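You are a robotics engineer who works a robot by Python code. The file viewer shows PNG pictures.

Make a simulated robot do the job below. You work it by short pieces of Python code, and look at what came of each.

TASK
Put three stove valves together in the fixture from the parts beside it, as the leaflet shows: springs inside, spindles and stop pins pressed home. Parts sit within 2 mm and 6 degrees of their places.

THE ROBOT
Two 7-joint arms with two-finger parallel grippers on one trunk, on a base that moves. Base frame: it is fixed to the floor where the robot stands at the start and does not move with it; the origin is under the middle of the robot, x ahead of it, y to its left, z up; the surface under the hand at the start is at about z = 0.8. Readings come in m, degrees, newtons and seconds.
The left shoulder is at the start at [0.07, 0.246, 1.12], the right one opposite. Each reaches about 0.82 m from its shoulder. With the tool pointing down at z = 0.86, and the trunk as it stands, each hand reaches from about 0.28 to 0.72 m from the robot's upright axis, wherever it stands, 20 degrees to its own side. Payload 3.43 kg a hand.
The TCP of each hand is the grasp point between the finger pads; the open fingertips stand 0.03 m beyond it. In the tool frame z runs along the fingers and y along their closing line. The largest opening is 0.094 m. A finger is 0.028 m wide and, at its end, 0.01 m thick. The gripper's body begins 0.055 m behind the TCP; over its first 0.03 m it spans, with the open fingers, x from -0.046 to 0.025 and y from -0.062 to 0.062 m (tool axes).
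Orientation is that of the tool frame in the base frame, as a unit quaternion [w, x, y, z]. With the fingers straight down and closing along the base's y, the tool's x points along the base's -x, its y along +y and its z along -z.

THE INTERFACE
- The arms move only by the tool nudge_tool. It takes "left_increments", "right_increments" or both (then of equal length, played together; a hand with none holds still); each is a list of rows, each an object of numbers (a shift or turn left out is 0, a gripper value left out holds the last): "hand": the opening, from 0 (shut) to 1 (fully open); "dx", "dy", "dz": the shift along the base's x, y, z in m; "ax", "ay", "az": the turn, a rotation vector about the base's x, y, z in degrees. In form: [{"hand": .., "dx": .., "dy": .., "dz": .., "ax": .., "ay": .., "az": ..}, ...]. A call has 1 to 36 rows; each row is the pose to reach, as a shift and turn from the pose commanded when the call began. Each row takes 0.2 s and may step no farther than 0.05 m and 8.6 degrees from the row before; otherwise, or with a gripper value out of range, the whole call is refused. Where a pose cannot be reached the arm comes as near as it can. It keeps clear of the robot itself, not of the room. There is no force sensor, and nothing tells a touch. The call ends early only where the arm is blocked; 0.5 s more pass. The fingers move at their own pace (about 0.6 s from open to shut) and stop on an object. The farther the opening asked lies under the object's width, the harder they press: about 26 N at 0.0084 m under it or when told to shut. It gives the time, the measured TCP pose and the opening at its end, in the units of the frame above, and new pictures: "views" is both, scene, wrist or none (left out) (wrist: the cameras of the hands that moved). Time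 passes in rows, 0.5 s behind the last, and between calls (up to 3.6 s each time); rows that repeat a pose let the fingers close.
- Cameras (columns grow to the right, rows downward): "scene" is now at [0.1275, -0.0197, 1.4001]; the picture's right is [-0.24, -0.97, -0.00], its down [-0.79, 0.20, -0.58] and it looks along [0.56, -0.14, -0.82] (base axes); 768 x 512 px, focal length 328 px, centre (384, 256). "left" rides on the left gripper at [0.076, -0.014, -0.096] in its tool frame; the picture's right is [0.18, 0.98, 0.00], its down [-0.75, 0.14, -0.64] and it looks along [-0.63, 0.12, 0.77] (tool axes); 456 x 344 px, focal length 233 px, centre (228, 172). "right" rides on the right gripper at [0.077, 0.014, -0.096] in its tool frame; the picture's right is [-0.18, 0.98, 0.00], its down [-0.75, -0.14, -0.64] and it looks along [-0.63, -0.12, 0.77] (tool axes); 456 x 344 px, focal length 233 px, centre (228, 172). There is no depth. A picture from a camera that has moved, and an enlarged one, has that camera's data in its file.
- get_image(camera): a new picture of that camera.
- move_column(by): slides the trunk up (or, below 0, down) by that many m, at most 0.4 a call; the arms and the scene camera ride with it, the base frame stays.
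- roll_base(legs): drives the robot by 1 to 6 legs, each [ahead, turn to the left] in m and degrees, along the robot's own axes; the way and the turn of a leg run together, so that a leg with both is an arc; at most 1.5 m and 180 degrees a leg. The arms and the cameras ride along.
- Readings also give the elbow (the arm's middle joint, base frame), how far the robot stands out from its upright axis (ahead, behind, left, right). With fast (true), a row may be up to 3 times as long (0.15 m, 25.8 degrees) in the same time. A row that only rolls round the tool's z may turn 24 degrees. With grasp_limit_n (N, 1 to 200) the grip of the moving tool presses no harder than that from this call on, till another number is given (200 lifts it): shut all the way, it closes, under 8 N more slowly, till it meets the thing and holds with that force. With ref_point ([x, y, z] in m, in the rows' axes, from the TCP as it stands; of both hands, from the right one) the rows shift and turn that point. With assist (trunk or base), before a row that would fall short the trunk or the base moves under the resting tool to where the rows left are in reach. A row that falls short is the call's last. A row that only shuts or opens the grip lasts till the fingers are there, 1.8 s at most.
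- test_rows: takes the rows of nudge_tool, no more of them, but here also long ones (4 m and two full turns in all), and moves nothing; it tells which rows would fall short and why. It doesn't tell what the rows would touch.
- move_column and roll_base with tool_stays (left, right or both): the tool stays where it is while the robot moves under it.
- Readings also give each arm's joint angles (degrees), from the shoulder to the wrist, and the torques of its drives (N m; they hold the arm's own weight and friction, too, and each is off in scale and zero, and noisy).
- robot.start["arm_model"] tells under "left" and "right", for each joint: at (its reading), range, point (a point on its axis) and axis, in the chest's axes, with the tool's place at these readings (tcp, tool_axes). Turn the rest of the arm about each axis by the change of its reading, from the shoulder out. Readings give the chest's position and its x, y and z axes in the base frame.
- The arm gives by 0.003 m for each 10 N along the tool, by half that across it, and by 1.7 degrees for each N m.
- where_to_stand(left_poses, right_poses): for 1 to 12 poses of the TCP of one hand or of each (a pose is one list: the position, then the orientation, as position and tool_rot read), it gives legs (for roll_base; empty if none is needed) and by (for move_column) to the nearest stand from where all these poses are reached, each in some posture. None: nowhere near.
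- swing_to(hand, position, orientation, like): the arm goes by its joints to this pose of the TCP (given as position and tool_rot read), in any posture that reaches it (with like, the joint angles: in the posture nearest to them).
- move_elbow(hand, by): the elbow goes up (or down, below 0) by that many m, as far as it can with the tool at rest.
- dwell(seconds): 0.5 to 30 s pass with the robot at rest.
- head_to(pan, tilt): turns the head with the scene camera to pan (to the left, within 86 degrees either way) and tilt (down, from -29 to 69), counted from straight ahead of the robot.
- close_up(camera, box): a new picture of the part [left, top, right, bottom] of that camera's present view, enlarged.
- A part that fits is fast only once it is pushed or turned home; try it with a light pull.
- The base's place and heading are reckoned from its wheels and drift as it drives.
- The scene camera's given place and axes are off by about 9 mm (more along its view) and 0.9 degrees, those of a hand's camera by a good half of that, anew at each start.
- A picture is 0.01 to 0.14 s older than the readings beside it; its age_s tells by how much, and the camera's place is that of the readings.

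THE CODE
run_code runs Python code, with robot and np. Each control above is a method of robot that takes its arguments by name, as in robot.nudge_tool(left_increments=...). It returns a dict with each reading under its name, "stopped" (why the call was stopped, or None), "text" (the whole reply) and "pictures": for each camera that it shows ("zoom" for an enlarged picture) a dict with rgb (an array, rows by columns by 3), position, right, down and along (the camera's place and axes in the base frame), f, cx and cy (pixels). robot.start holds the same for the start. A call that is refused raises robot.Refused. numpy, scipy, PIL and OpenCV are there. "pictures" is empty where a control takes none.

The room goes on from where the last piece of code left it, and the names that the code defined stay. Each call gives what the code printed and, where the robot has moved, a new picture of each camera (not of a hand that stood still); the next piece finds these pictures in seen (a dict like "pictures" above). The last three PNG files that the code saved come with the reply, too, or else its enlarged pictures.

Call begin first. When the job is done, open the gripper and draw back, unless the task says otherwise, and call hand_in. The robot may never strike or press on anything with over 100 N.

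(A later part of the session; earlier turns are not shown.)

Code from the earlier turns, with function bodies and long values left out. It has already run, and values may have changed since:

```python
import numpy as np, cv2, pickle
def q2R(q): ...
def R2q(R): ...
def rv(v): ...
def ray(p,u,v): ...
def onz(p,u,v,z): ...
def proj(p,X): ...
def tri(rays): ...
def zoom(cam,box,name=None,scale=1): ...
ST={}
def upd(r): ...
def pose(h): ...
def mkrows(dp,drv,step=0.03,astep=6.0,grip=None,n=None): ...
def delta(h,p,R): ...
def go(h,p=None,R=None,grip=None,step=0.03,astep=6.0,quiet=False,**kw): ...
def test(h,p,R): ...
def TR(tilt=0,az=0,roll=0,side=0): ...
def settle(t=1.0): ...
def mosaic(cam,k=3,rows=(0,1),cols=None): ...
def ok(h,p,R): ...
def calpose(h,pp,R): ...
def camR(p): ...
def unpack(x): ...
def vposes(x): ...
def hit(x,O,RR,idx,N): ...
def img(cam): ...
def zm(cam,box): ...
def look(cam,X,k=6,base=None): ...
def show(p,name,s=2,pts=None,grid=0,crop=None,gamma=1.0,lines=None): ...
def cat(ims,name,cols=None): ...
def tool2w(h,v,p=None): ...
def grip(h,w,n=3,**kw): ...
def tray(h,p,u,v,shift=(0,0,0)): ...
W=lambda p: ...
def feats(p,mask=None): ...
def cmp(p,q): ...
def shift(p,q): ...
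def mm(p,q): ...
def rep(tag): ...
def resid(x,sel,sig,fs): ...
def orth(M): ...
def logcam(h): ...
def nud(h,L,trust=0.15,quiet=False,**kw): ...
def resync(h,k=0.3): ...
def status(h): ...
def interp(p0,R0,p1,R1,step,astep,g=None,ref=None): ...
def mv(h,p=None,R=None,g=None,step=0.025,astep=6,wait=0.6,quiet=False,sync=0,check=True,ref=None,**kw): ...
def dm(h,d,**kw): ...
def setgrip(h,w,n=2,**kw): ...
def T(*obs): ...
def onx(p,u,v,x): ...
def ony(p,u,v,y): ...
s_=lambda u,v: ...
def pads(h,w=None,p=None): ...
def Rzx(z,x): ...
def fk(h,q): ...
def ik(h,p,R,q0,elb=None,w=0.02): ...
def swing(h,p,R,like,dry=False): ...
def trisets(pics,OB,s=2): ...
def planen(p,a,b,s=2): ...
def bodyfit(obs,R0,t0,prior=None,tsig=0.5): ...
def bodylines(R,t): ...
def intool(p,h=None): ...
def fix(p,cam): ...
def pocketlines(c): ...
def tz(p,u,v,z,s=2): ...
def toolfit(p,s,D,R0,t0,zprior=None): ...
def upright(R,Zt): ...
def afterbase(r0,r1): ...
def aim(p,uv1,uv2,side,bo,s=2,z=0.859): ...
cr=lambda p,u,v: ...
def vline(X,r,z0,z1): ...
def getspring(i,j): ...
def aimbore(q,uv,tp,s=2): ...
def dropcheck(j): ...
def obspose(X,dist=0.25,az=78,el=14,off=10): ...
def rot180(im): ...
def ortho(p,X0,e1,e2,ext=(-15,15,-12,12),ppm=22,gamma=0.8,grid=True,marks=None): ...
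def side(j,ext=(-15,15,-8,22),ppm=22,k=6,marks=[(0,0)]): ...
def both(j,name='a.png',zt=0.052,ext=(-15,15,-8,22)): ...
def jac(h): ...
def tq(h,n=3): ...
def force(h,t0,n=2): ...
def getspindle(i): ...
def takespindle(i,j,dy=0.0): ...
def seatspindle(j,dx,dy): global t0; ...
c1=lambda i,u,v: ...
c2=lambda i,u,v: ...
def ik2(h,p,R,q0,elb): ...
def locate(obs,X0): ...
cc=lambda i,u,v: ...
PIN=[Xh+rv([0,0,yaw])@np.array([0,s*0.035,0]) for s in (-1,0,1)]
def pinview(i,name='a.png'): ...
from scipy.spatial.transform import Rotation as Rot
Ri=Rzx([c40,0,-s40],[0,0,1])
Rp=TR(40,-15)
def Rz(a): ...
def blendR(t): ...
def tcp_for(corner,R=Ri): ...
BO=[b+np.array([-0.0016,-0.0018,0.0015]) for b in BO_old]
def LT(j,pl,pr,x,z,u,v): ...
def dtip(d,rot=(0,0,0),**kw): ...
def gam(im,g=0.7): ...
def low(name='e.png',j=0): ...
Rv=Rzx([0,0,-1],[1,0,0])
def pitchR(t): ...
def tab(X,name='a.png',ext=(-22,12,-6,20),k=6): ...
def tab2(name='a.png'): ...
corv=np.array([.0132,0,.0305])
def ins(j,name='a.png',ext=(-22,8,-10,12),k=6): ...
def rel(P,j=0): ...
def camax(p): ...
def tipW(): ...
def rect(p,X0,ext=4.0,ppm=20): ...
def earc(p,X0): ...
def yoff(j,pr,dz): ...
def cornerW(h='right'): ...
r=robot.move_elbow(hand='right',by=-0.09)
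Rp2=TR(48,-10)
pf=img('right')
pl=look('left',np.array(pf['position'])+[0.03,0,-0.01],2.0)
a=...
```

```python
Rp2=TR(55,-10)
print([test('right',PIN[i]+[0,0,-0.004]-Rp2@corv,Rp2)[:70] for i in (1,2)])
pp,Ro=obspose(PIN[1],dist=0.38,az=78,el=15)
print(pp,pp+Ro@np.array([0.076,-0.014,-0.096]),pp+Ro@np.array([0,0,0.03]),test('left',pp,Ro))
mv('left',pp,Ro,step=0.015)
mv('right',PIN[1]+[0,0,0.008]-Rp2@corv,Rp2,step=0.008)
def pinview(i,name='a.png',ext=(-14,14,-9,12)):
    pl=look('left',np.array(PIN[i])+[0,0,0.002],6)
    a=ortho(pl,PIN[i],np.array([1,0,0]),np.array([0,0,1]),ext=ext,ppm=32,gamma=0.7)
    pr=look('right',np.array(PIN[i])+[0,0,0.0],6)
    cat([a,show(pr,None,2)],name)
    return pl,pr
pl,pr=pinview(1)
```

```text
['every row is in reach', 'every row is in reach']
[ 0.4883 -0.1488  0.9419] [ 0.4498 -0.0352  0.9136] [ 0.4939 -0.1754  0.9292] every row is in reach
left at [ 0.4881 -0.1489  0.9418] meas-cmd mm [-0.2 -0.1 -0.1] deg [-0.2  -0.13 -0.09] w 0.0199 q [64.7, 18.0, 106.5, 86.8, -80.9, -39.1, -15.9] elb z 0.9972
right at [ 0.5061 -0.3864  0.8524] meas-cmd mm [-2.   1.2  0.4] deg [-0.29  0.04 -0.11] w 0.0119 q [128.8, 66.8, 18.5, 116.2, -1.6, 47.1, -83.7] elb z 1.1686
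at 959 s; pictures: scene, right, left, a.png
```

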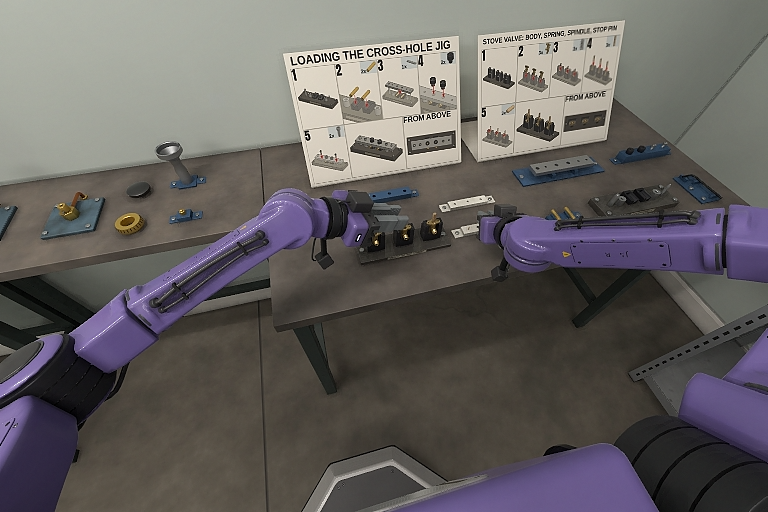

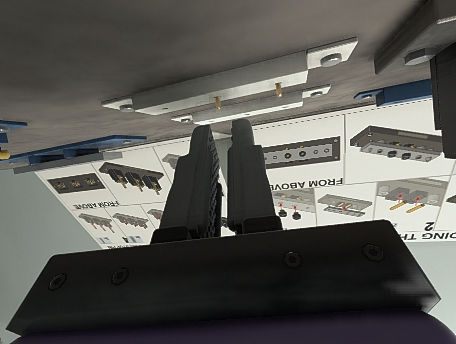

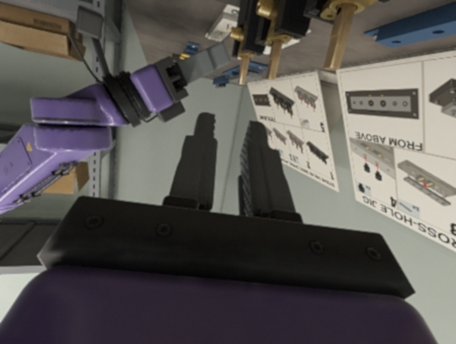

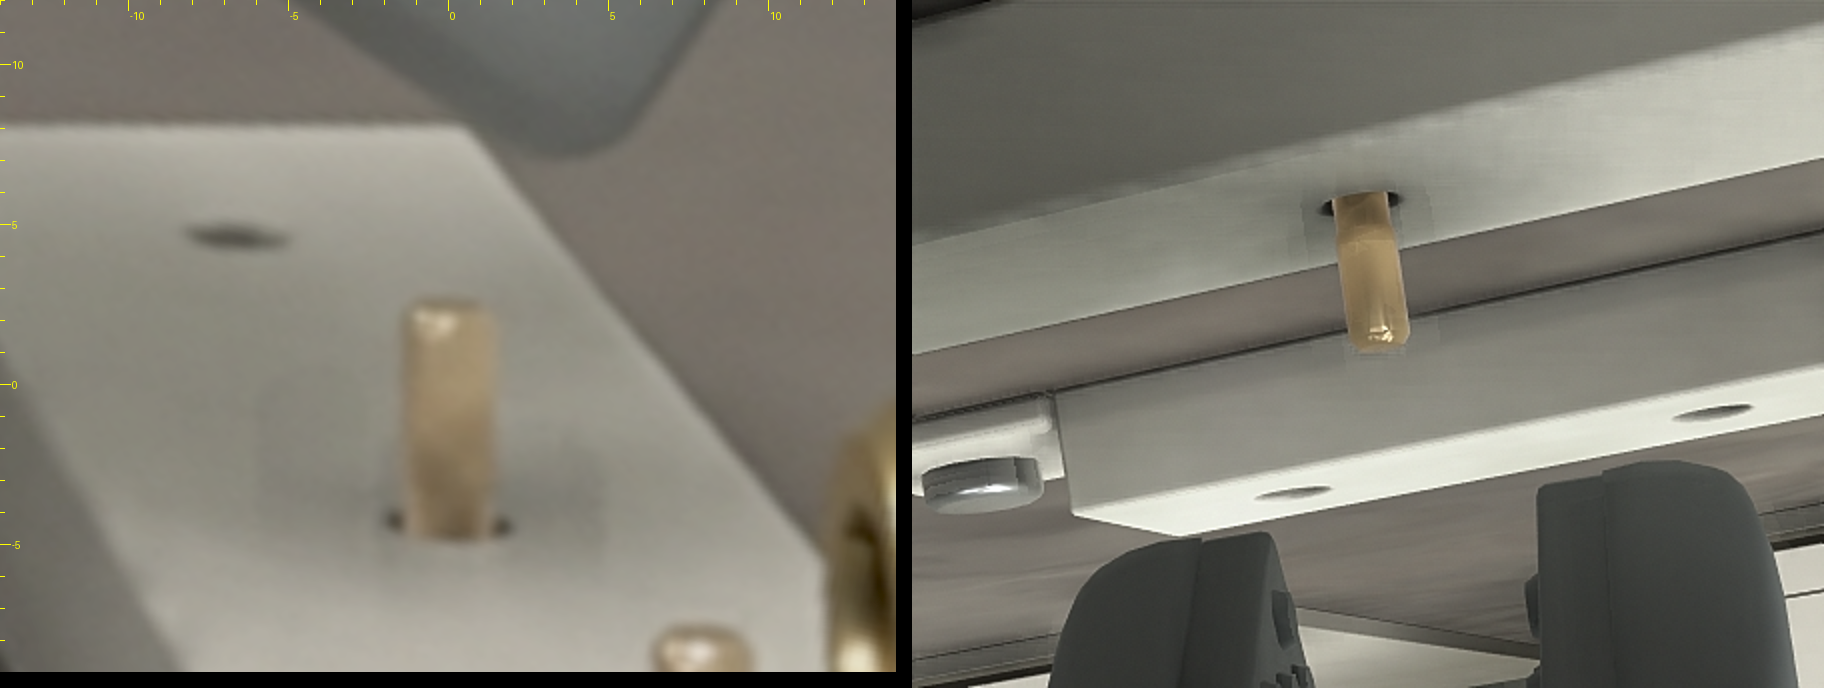

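```python
dm('right',[0,0,-8.5],step=0.003,g=0.008)
pl,pr=pinview(1,'b.png')
dm('right',[0,0,-3.3],step=0.001)
pl,pr=pinview(1)
```

```text
right at [ 0.507  -0.3871  0.8456] meas-cmd mm [-1.1  0.5  2.1] deg [-0.29  0.04 -0.11] w 0.0075 q [126.4, 66.2, 19.4, 115.3, -3.3, 47.1, -81.8] elb z 1.1642
right at [ 0.5083 -0.3852  0.8412] meas-cmd mm [0.2 2.4 1. ] deg [-0.25 -0.01  0.03] w 0.0075 q [125.3, 65.8, 19.9, 114.8, -4.0, 47.2, -80.9] elb z 1.1594
at 962 s; pictures: scene, right, b.png, a.png
```

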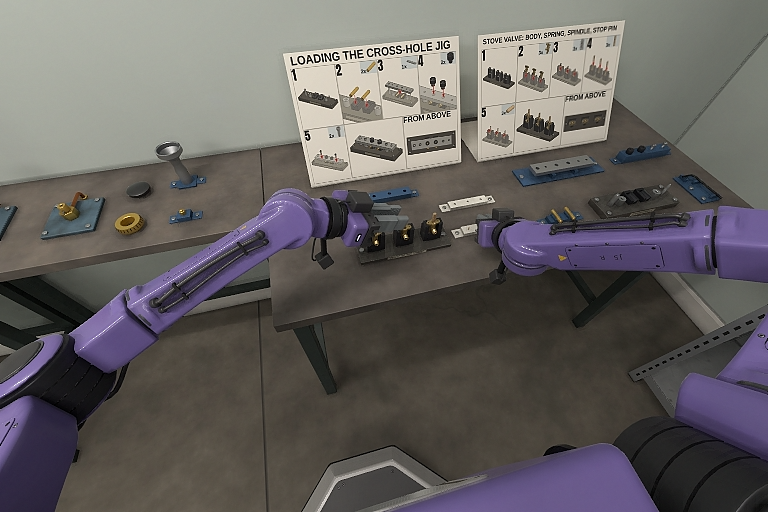

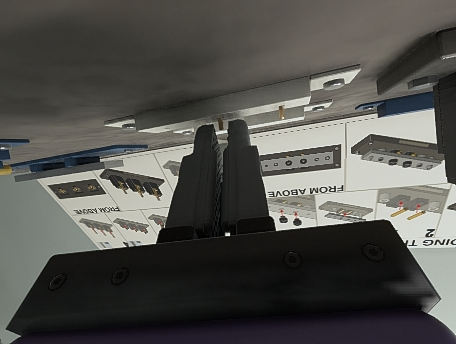

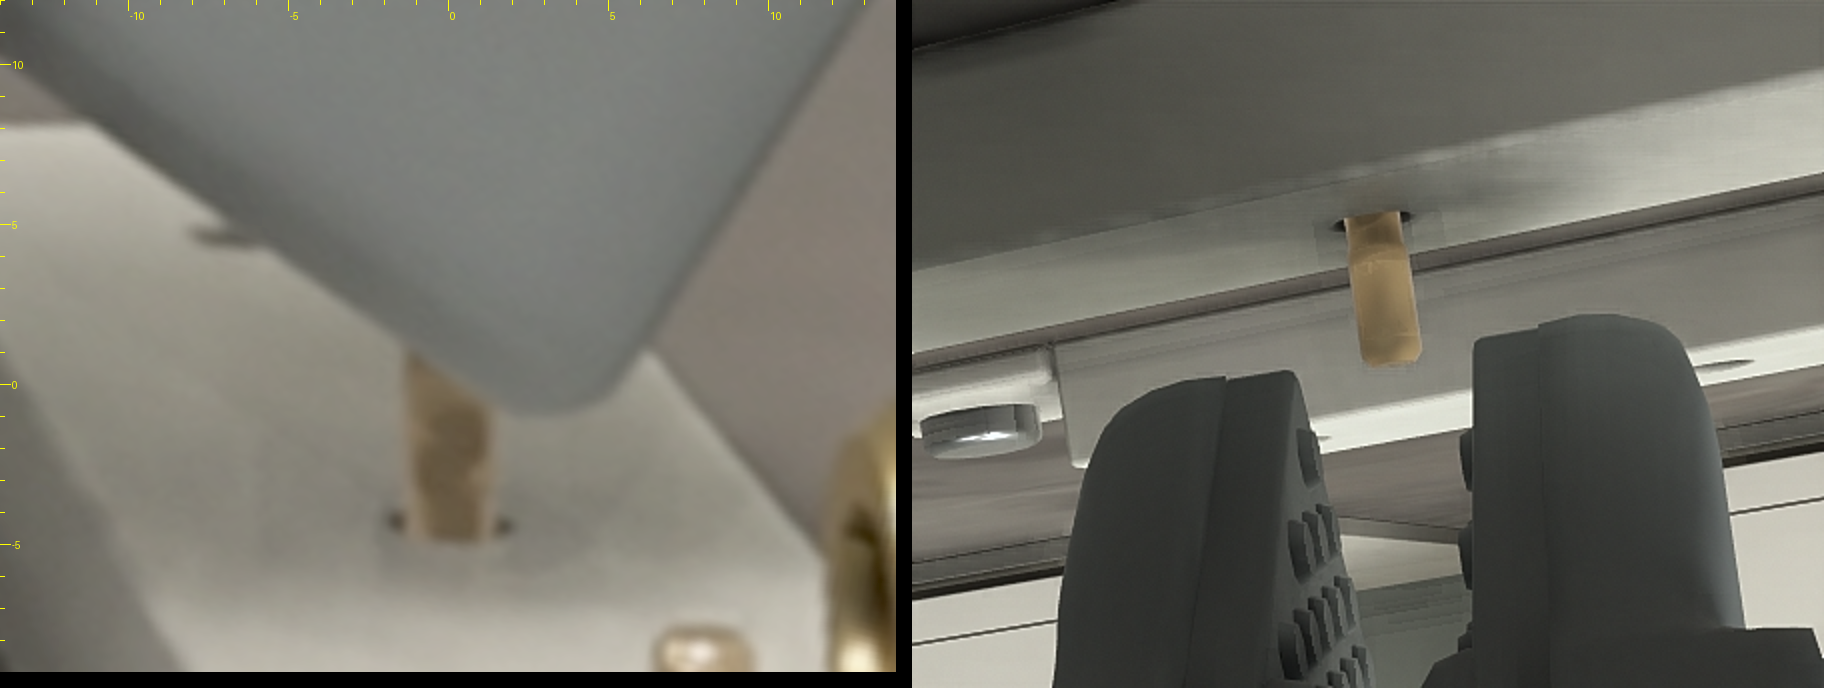

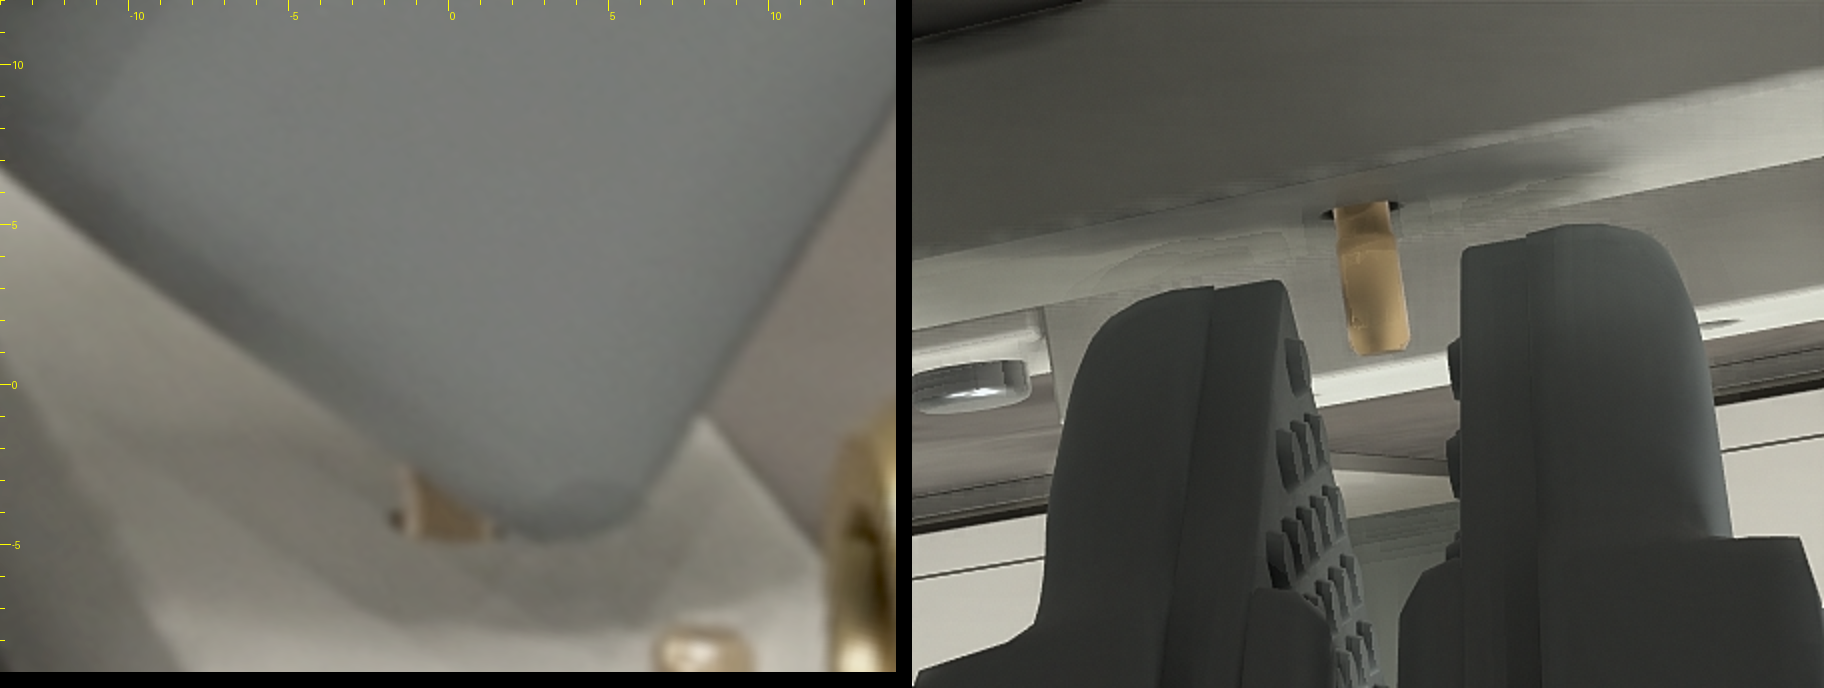

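```python
dm('right',[-0.6,0.1,0.0],step=0.001)
pl,pr=pinview(1)
```

```text
right at [ 0.5083 -0.3852  0.8413] meas-cmd mm [0.8 2.3 1.1] deg [-0.25 -0.01  0.03] w 0.0075 q [125.3, 65.8, 19.9, 114.8, -4.0, 47.2, -80.9] elb z 1.1594
at 963 s; pictures: scene, a.png
```

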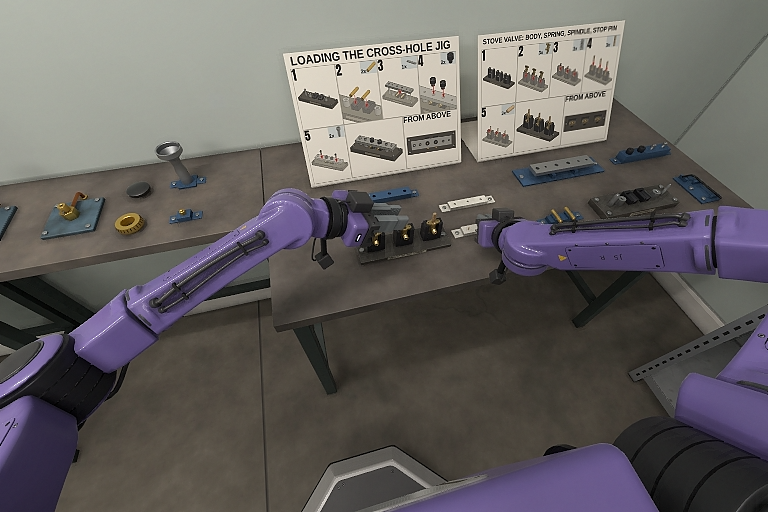

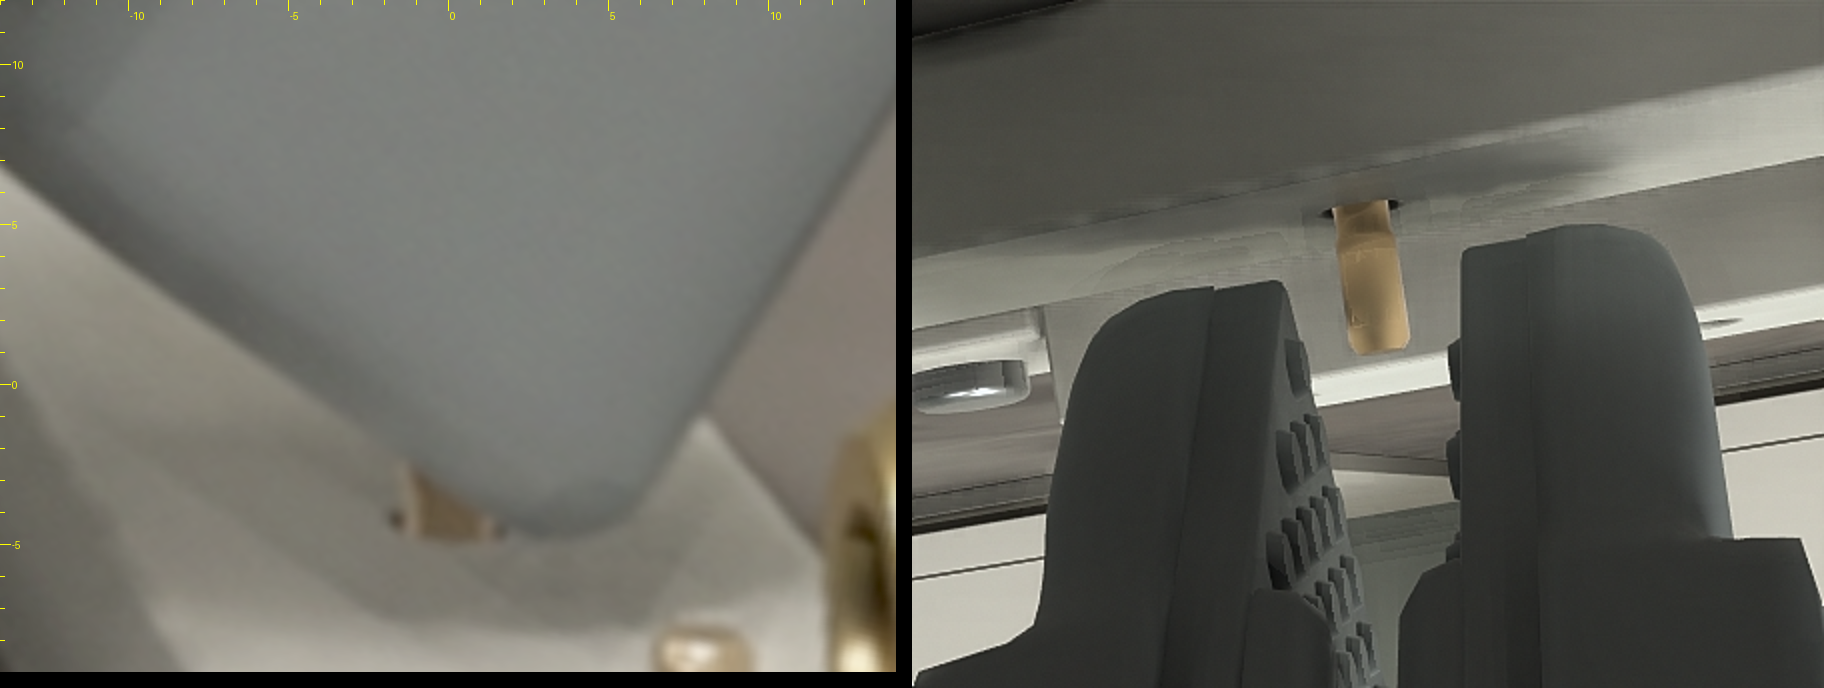

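```python
setgrip('right',0.0,5,grasp_limit_n=15)
status('right')
pl,pr=pinview(1,'b.png')
if pose('right') is not None and ST['right_width']>0.0008 if isinstance(ST,dict) and 'right_width' in ST else True:
    dm('right',[0,0,9],step=0.001)
pl,pr=pinview(1)
```

```text
right at [ 0.5081 -0.3855  0.8413] meas-cmd mm [0.6 2.  1.1] deg [-0.19  0.04 -0.06] w 0.002 q [125.3, 65.9, 19.9, 114.9, -4.1, 47.1, -80.9] elb z 1.16
right at [ 0.5072 -0.3878  0.8483] meas-cmd mm [-0.3 -0.3 -0.9] deg [-0.19  0.04 -0.06] w 0.002 q [128.1, 66.4, 18.6, 115.8, -2.4, 47.1, -82.6] elb z 1.1654
at 967 s; pictures: scene, right, b.png, a.png
```

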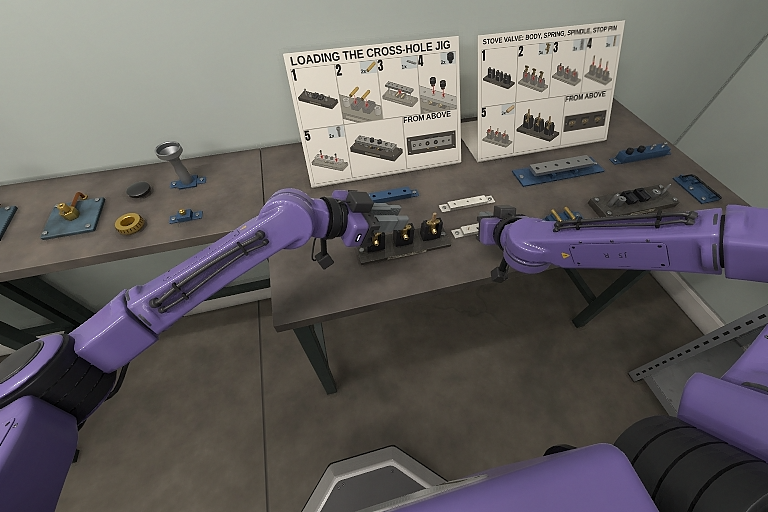

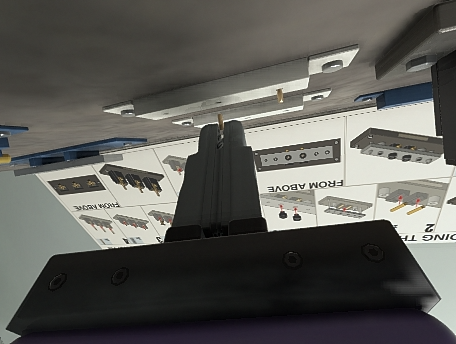

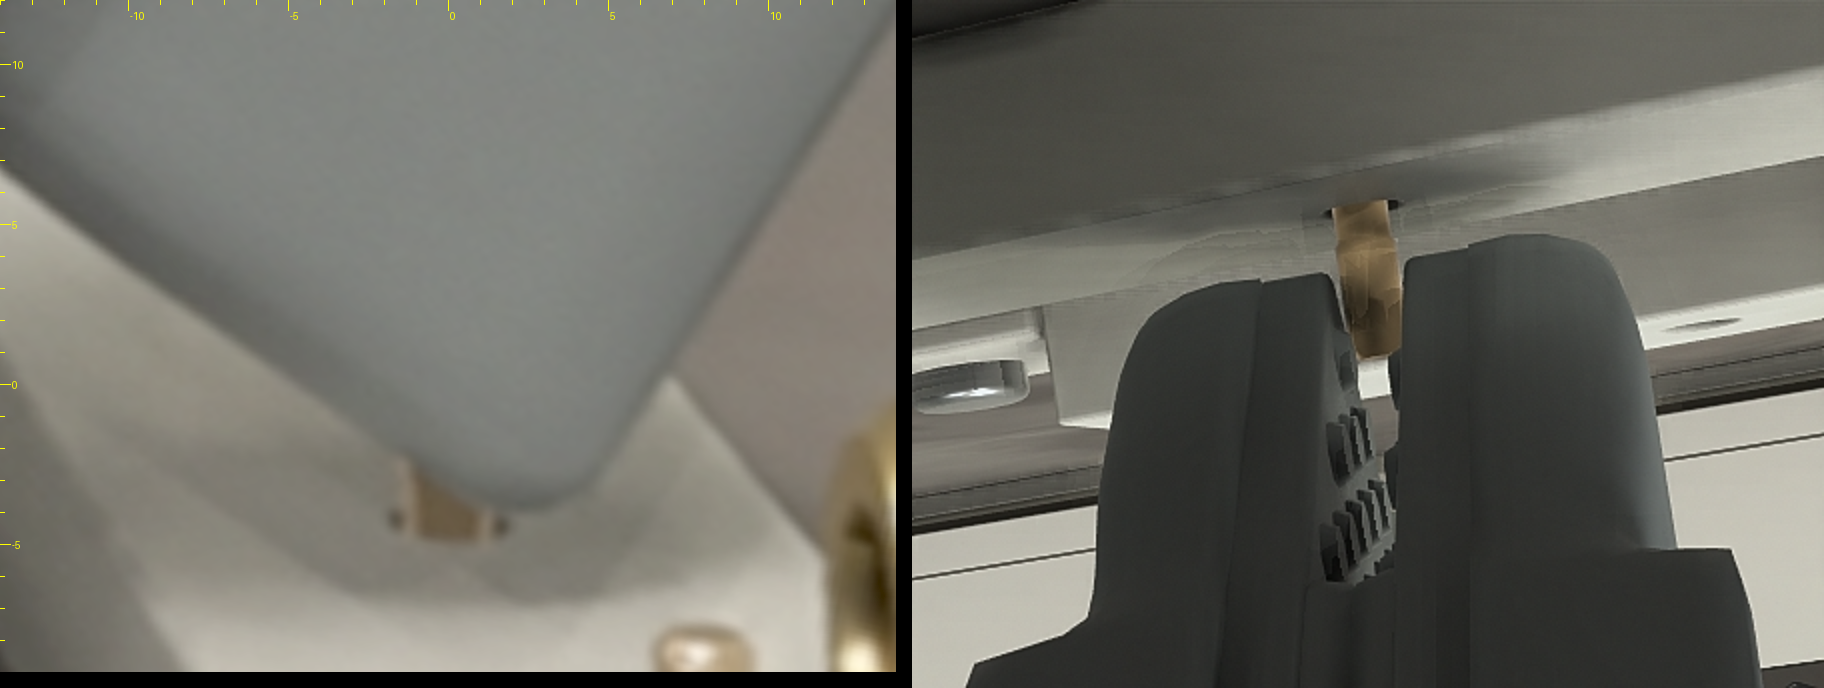

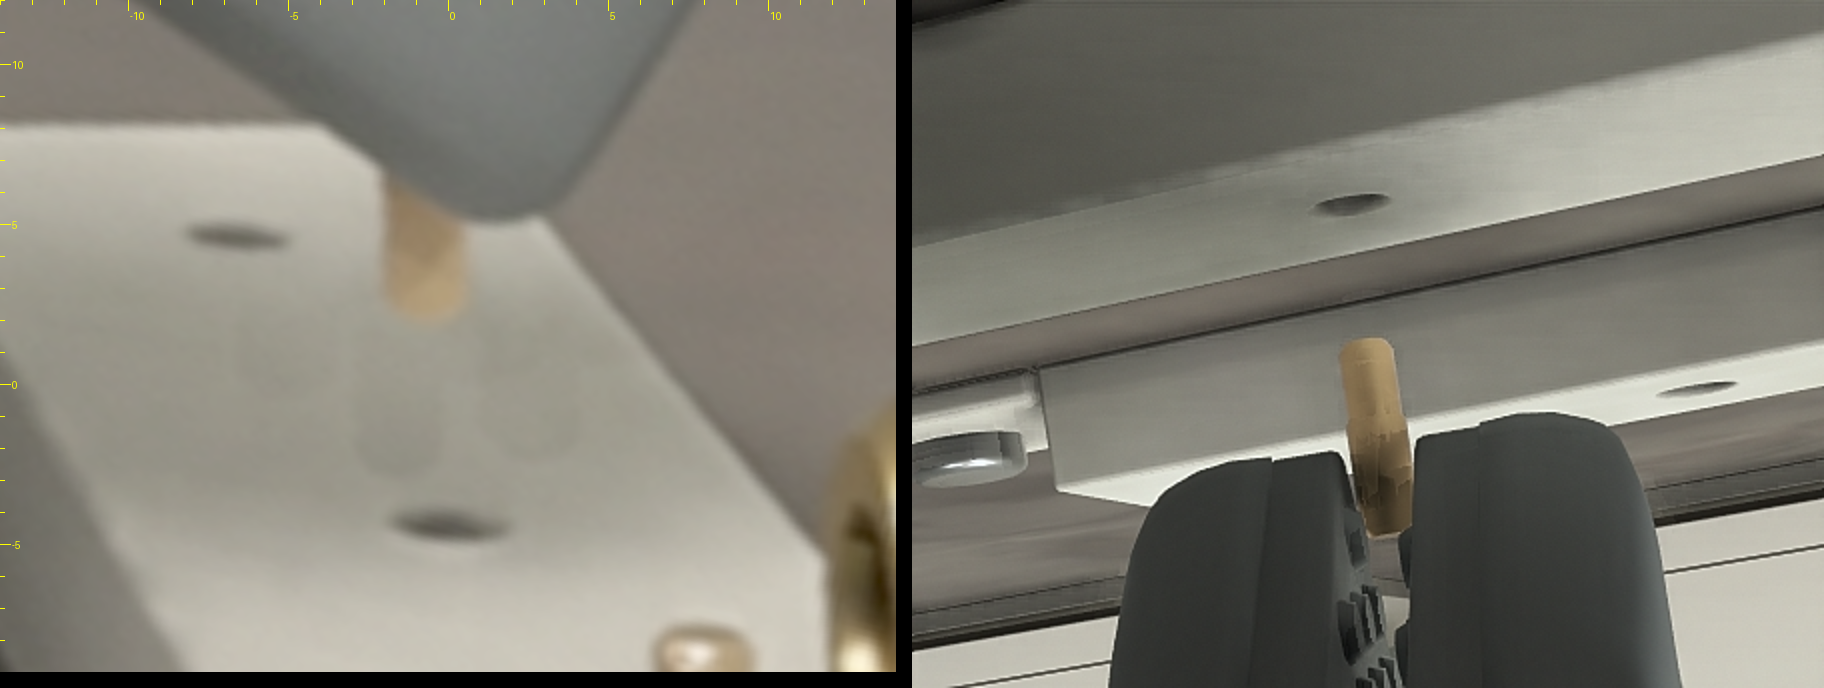

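```python
R55=pitchR(55)
def blend2(t,Ra=None,Rb=None):
    Ra=Rp2 if Ra is None else Ra; Rb=R55 if Rb is None else Rb
    Rend=Rb@Rz(-180)
    d=Rot.from_matrix(Rend@Ra.T).as_rotvec()
    return Rot.from_rotvec(d*t).as_matrix()@Ra@Rz(180*t)
pp,Ro=obspose(BO[1]+np.array([-0.003,0,.003]),dist=0.28)
mv('left',pp,Ro,step=0.015)
mv('right',[0.505,-0.39,0.925],Rp2,step=0.02)
mv('right',[0.505,-0.38,0.93],blend2(1/3),astep=7)
mv('right',[0.50,-0.36,0.93],blend2(2/3),astep=7)
mv('right',[0.48,-0.33,0.93],R55,astep=7)
```

```text
left at [ 0.5031 -0.0465  0.9637] meas-cmd mm [-0.3  0.2  1. ] deg [-0.35 -0.32  0.09] w 0.0199 q [61.2, 32.8, 114.3, 94.8, -67.2, -46.1, -25.5] elb z 1.001
right at [ 0.5042 -0.3895  0.9249] meas-cmd mm [-0.8  0.5 -0.1] deg [-0.25  0.04  0.04] w 0.002 q [150.9, 69.9, 8.1, 121.7, 14.1, 47.2, -99.1] elb z 1.1907
right at [ 0.505  -0.3791  0.9312] meas-cmd mm [0.  0.9 1.2] deg [-0.    0.24  0.36] w 0.002 q [142.0, 77.2, 24.4, 119.6, 31.8, 51.0, -64.9] elb z 1.1529
right at [ 0.4999 -0.3603  0.9298] meas-cmd mm [-0.1 -0.3 -0.2] deg [-0.02 -0.06  0.31] w 0.002 q [133.9, 76.7, 35.7, 118.9, 42.1, 55.9, -16.9] elb z 1.156
right at [ 0.4792 -0.3282  0.931 ] meas-cmd mm [-0.8  1.8  1. ] deg [-0.03  0.2   0.11] w 0.002 q [128.7, 76.0, 43.9, 121.1, 48.6, 63.3, 35.4] elb z 1.1549
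at 981 s; pictures: scene, right, left
```

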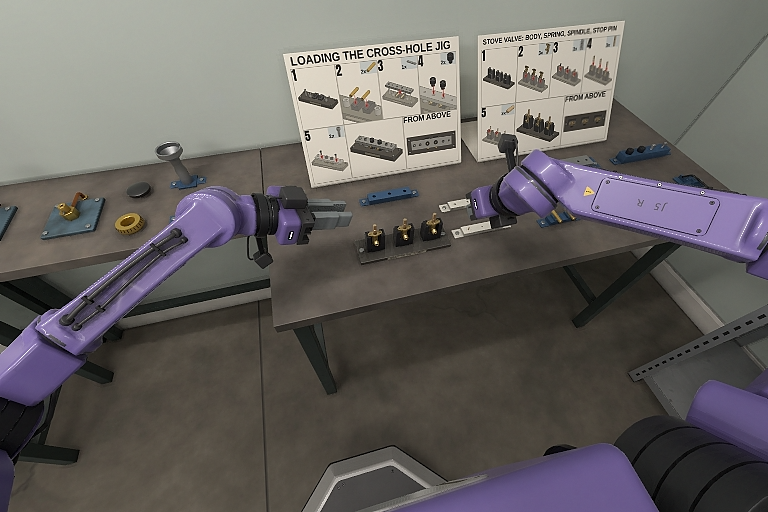

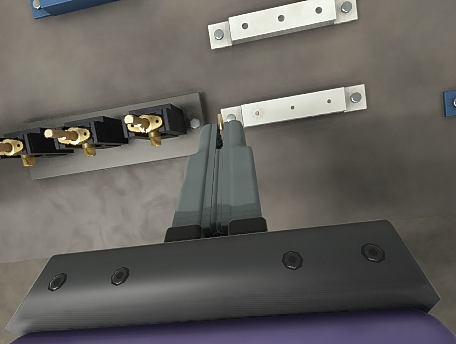

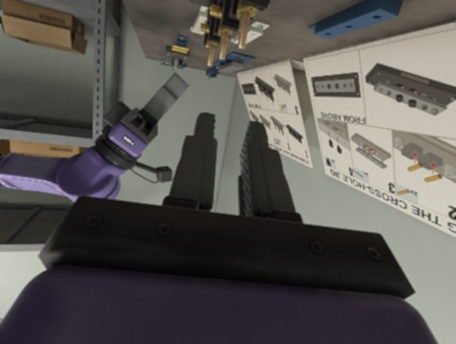

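```python
tipT=corv+0.0051*np.array([np.sin(np.radians(55)),0,np.cos(np.radians(55))])
mv('right',BO[1]+[-0.030,0,0.045]-R55@tipT,R55)
mv('right',BO[1]+[-0.013,0,0.006]-R55@tipT,R55,step=0.01)
pl,pr=ins(1)
```

```text
right at [ 0.4604 -0.1965  0.9251] meas-cmd mm [ 0.1 -0.8  0.7] deg [-0.03  0.2   0.11] w 0.002 q [122.1, 53.8, 50.4, 126.4, 41.8, 68.8, 62.5] elb z 1.1943
right at [ 0.478  -0.1948  0.8865] meas-cmd mm [0.7 0.9 1.1] deg [-0.03  0.2   0.11] w 0.002 q [115.6, 50.4, 49.7, 121.3, 37.7, 64.4, 66.7] elb z 1.1815
at 985 s; pictures: scene, right, a.png
```

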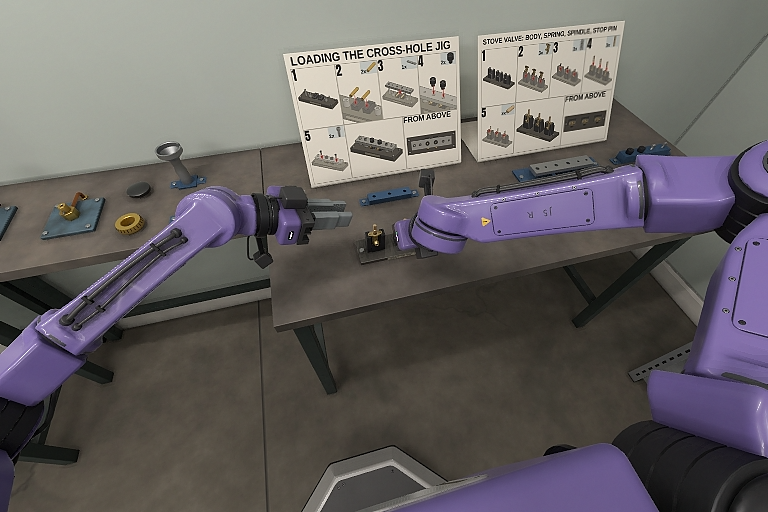

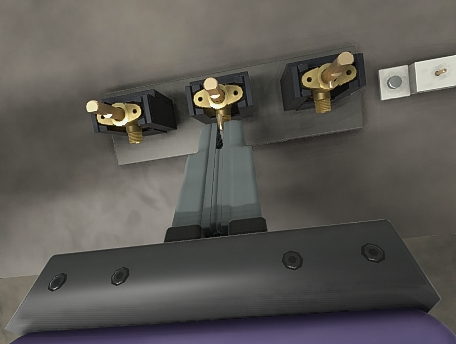

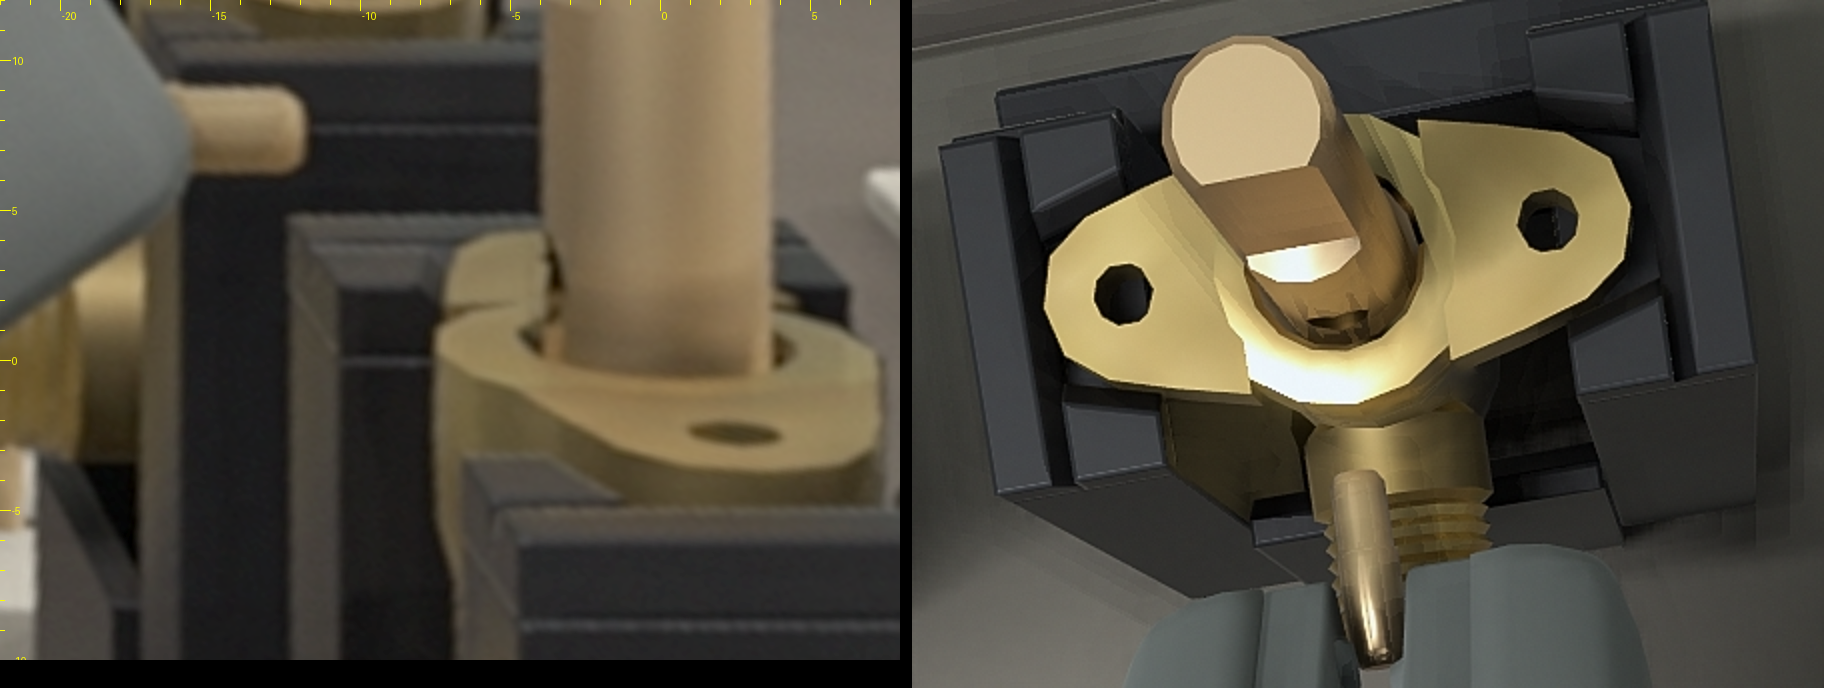

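```python
tp,e=LT(1,pl,pr,-11.9,7.7,447,473); print('tip',tp,e)
print('hole',LT(1,pl,pr,-3.6,2.6,426,321))
Wt=onz(pr,447/2,473/2,BO[1][2]+tp[2]/1000)
Wb=onz(pr,467/2,655/2,BO[1][2]+tp[2]/1000); print(rel(Wt,1),rel(Wb,1),'heading',np.degrees(np.arctan2(*(Wt-Wb)[[1,0]])))
pf=img('right'); tipC=camax(pf).T@(Wt-np.array(pf['position']))
d=yoff(1,pr,7.05)
```

```text
tip [-12.56   0.76   7.8 ] [0.52 0.52]
hole (array([-4.35,  1.28,  2.83]), array([0.49, 0.49]))
[-13.08   0.68   7.8 ] [-21.67   1.     7.8 ] heading -2.118797968403329
tip-axis mm [-11.76  -0.49   7.05] span 21.55 yaw -0.1 score 9.5 7.4
at 985 s; pictures: none, as the robot has not moved
```

```python
dtip([4.0,0.5,-4.7],rot=(0,0,2),step=0.0015)
dtip([3.0,0,0],step=0.001)
pl,pr=ins(1)
d=yoff(1,pr,2.3)
```

```text
right at [ 0.4815 -0.1948  0.8823] meas-cmd mm [0.2 1.6 1.6] deg [ 0.03  0.2  -0.19] w 0.002 q [114.9, 50.5, 49.6, 120.4, 38.0, 62.4, 65.4] elb z 1.1807
right at [ 0.4833 -0.1964  0.8811] meas-cmd mm [-1.  -0.   0.4] deg [ 0.03  0.2  -0.19] w 0.002 q [114.7, 50.4, 49.6, 120.0, 38.2, 62.1, 65.3] elb z 1.1755
tip-axis mm [-6.45 -0.46  2.3 ] span 21.6 yaw -0.3 score 9.4 7.3
at 989 s; pictures: scene, right, a.png
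```

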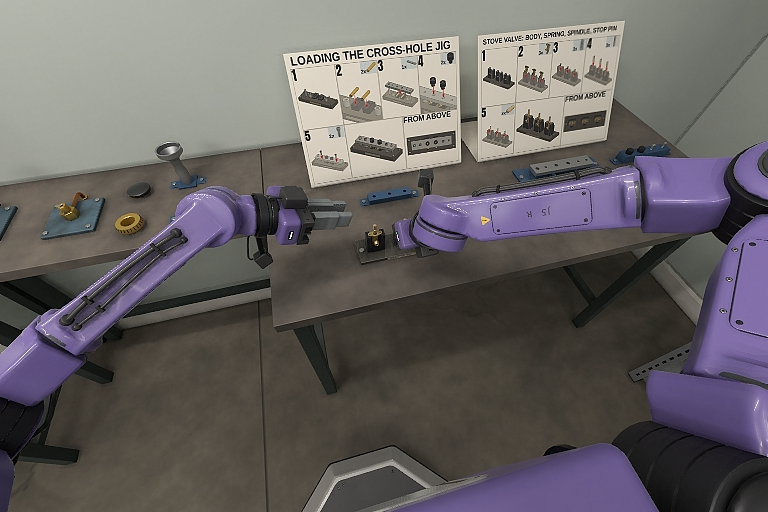

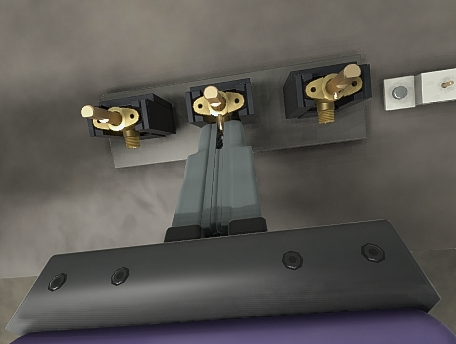

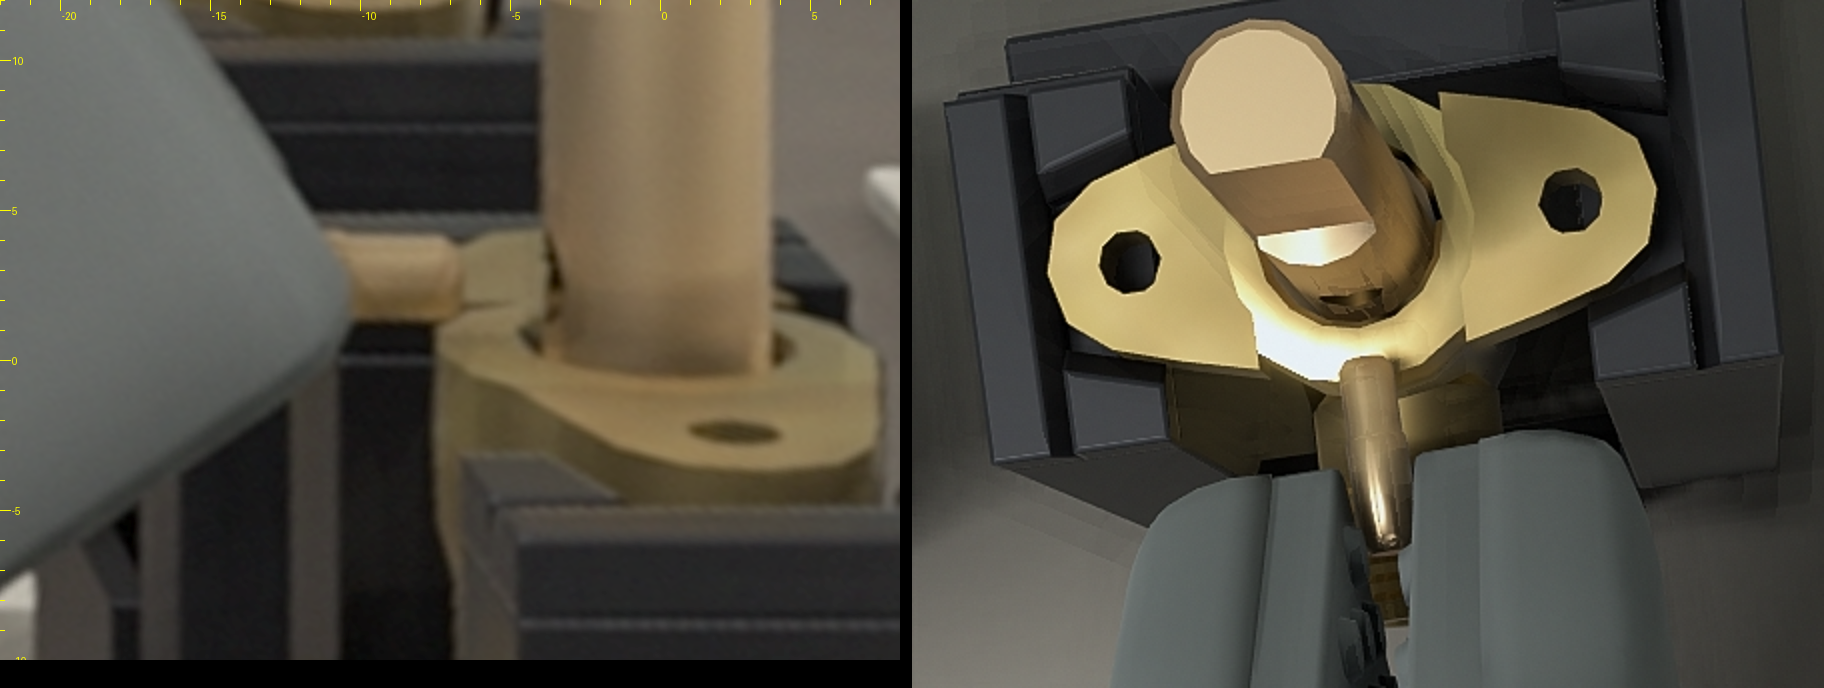

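```python
dtip([2.2,0.45,0.0],step=0.0008)
pl,pr=ins(1)
d=yoff(1,pr,2.1)
```

```text
right at [ 0.4848 -0.1956  0.8812] meas-cmd mm [-1.7  0.3  0.5] deg [ 0.03  0.2  -0.19] w 0.002 q [114.5, 50.1, 49.8, 119.4, 38.5, 61.9, 65.1] elb z 1.1814
tip-axis mm [-3.97 -0.08  2.1 ] span 21.55 yaw -0.1 score 9.6 7.3
at 990 s; pictures: scene, a.png
```

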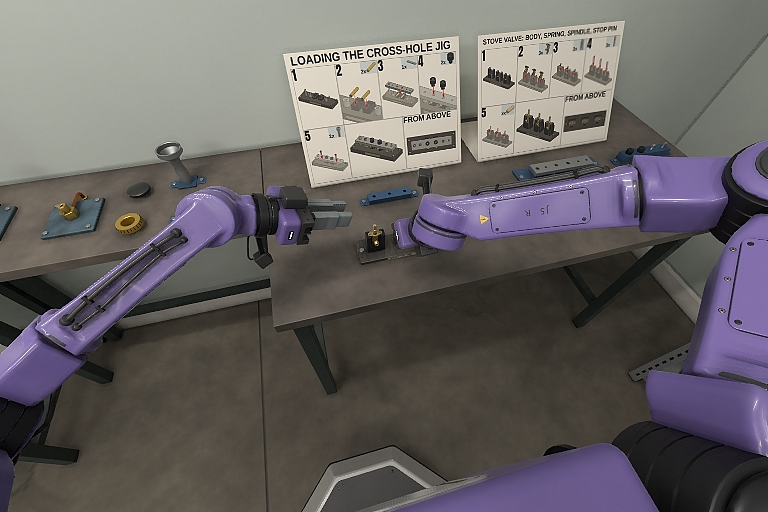

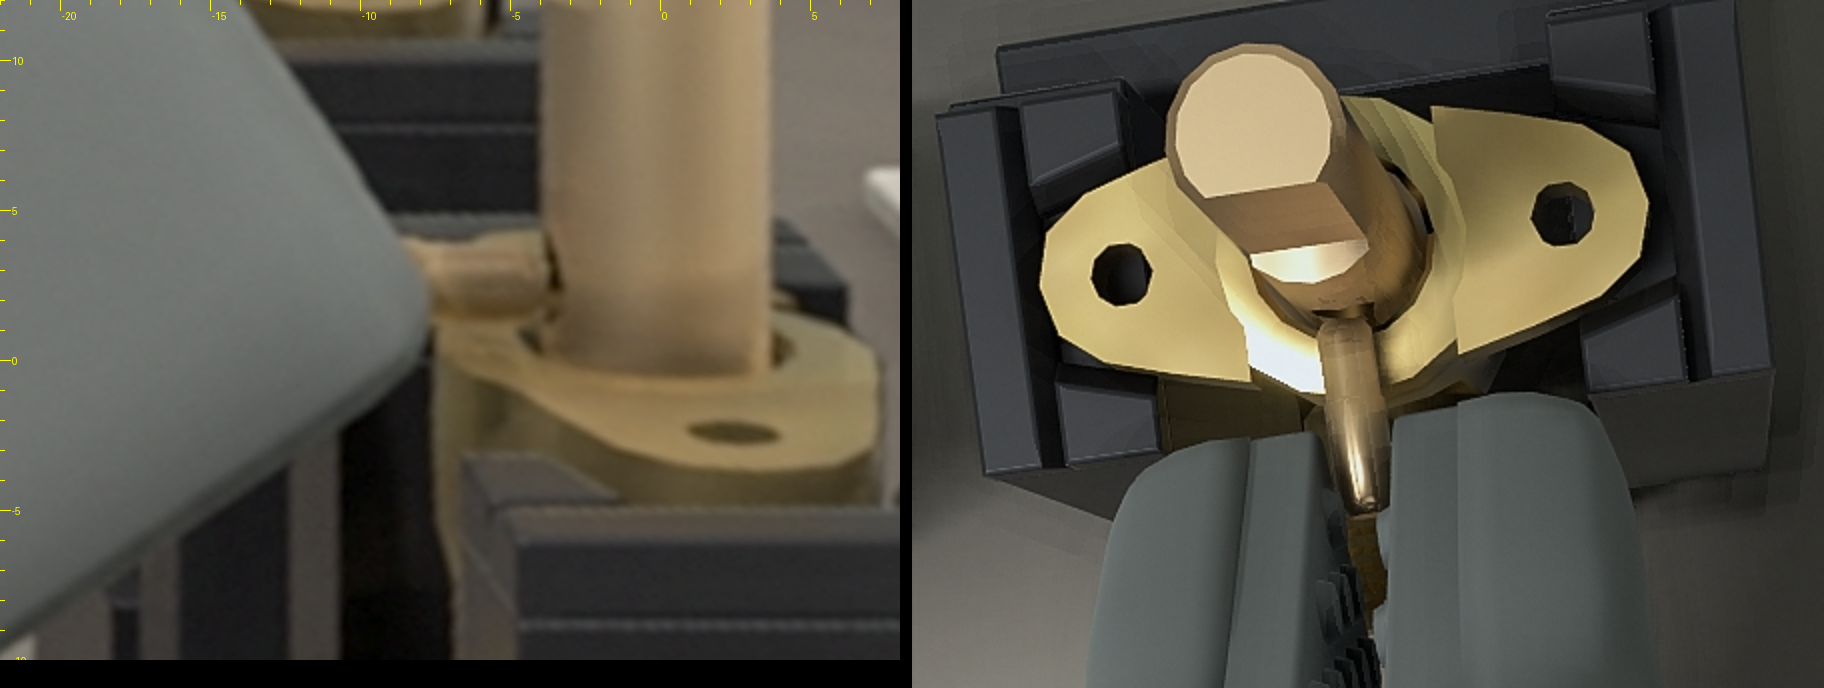

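```python
t0=tq('right')
dtip([2.0,0.0,0.1],step=0.0007)
print(force('right',t0))
pl,pr=ins(1)
d=yoff(1,pr,2.1)
```

```text
right at [ 0.4872 -0.1947  0.8807] meas-cmd mm [-1.3  1.2 -0.1] deg [ 0.03  0.09 -0.19] w 0.002 q [114.4, 49.8, 49.9, 118.9, 38.8, 61.7, 65.0] elb z 1.1774
[-1.1 -0.5 -0.1]
tip-axis mm [-1.84  0.2   2.1 ] span 21.55 yaw -0.3 score 9.8 7.5
at 994 s; pictures: scene, a.png
```

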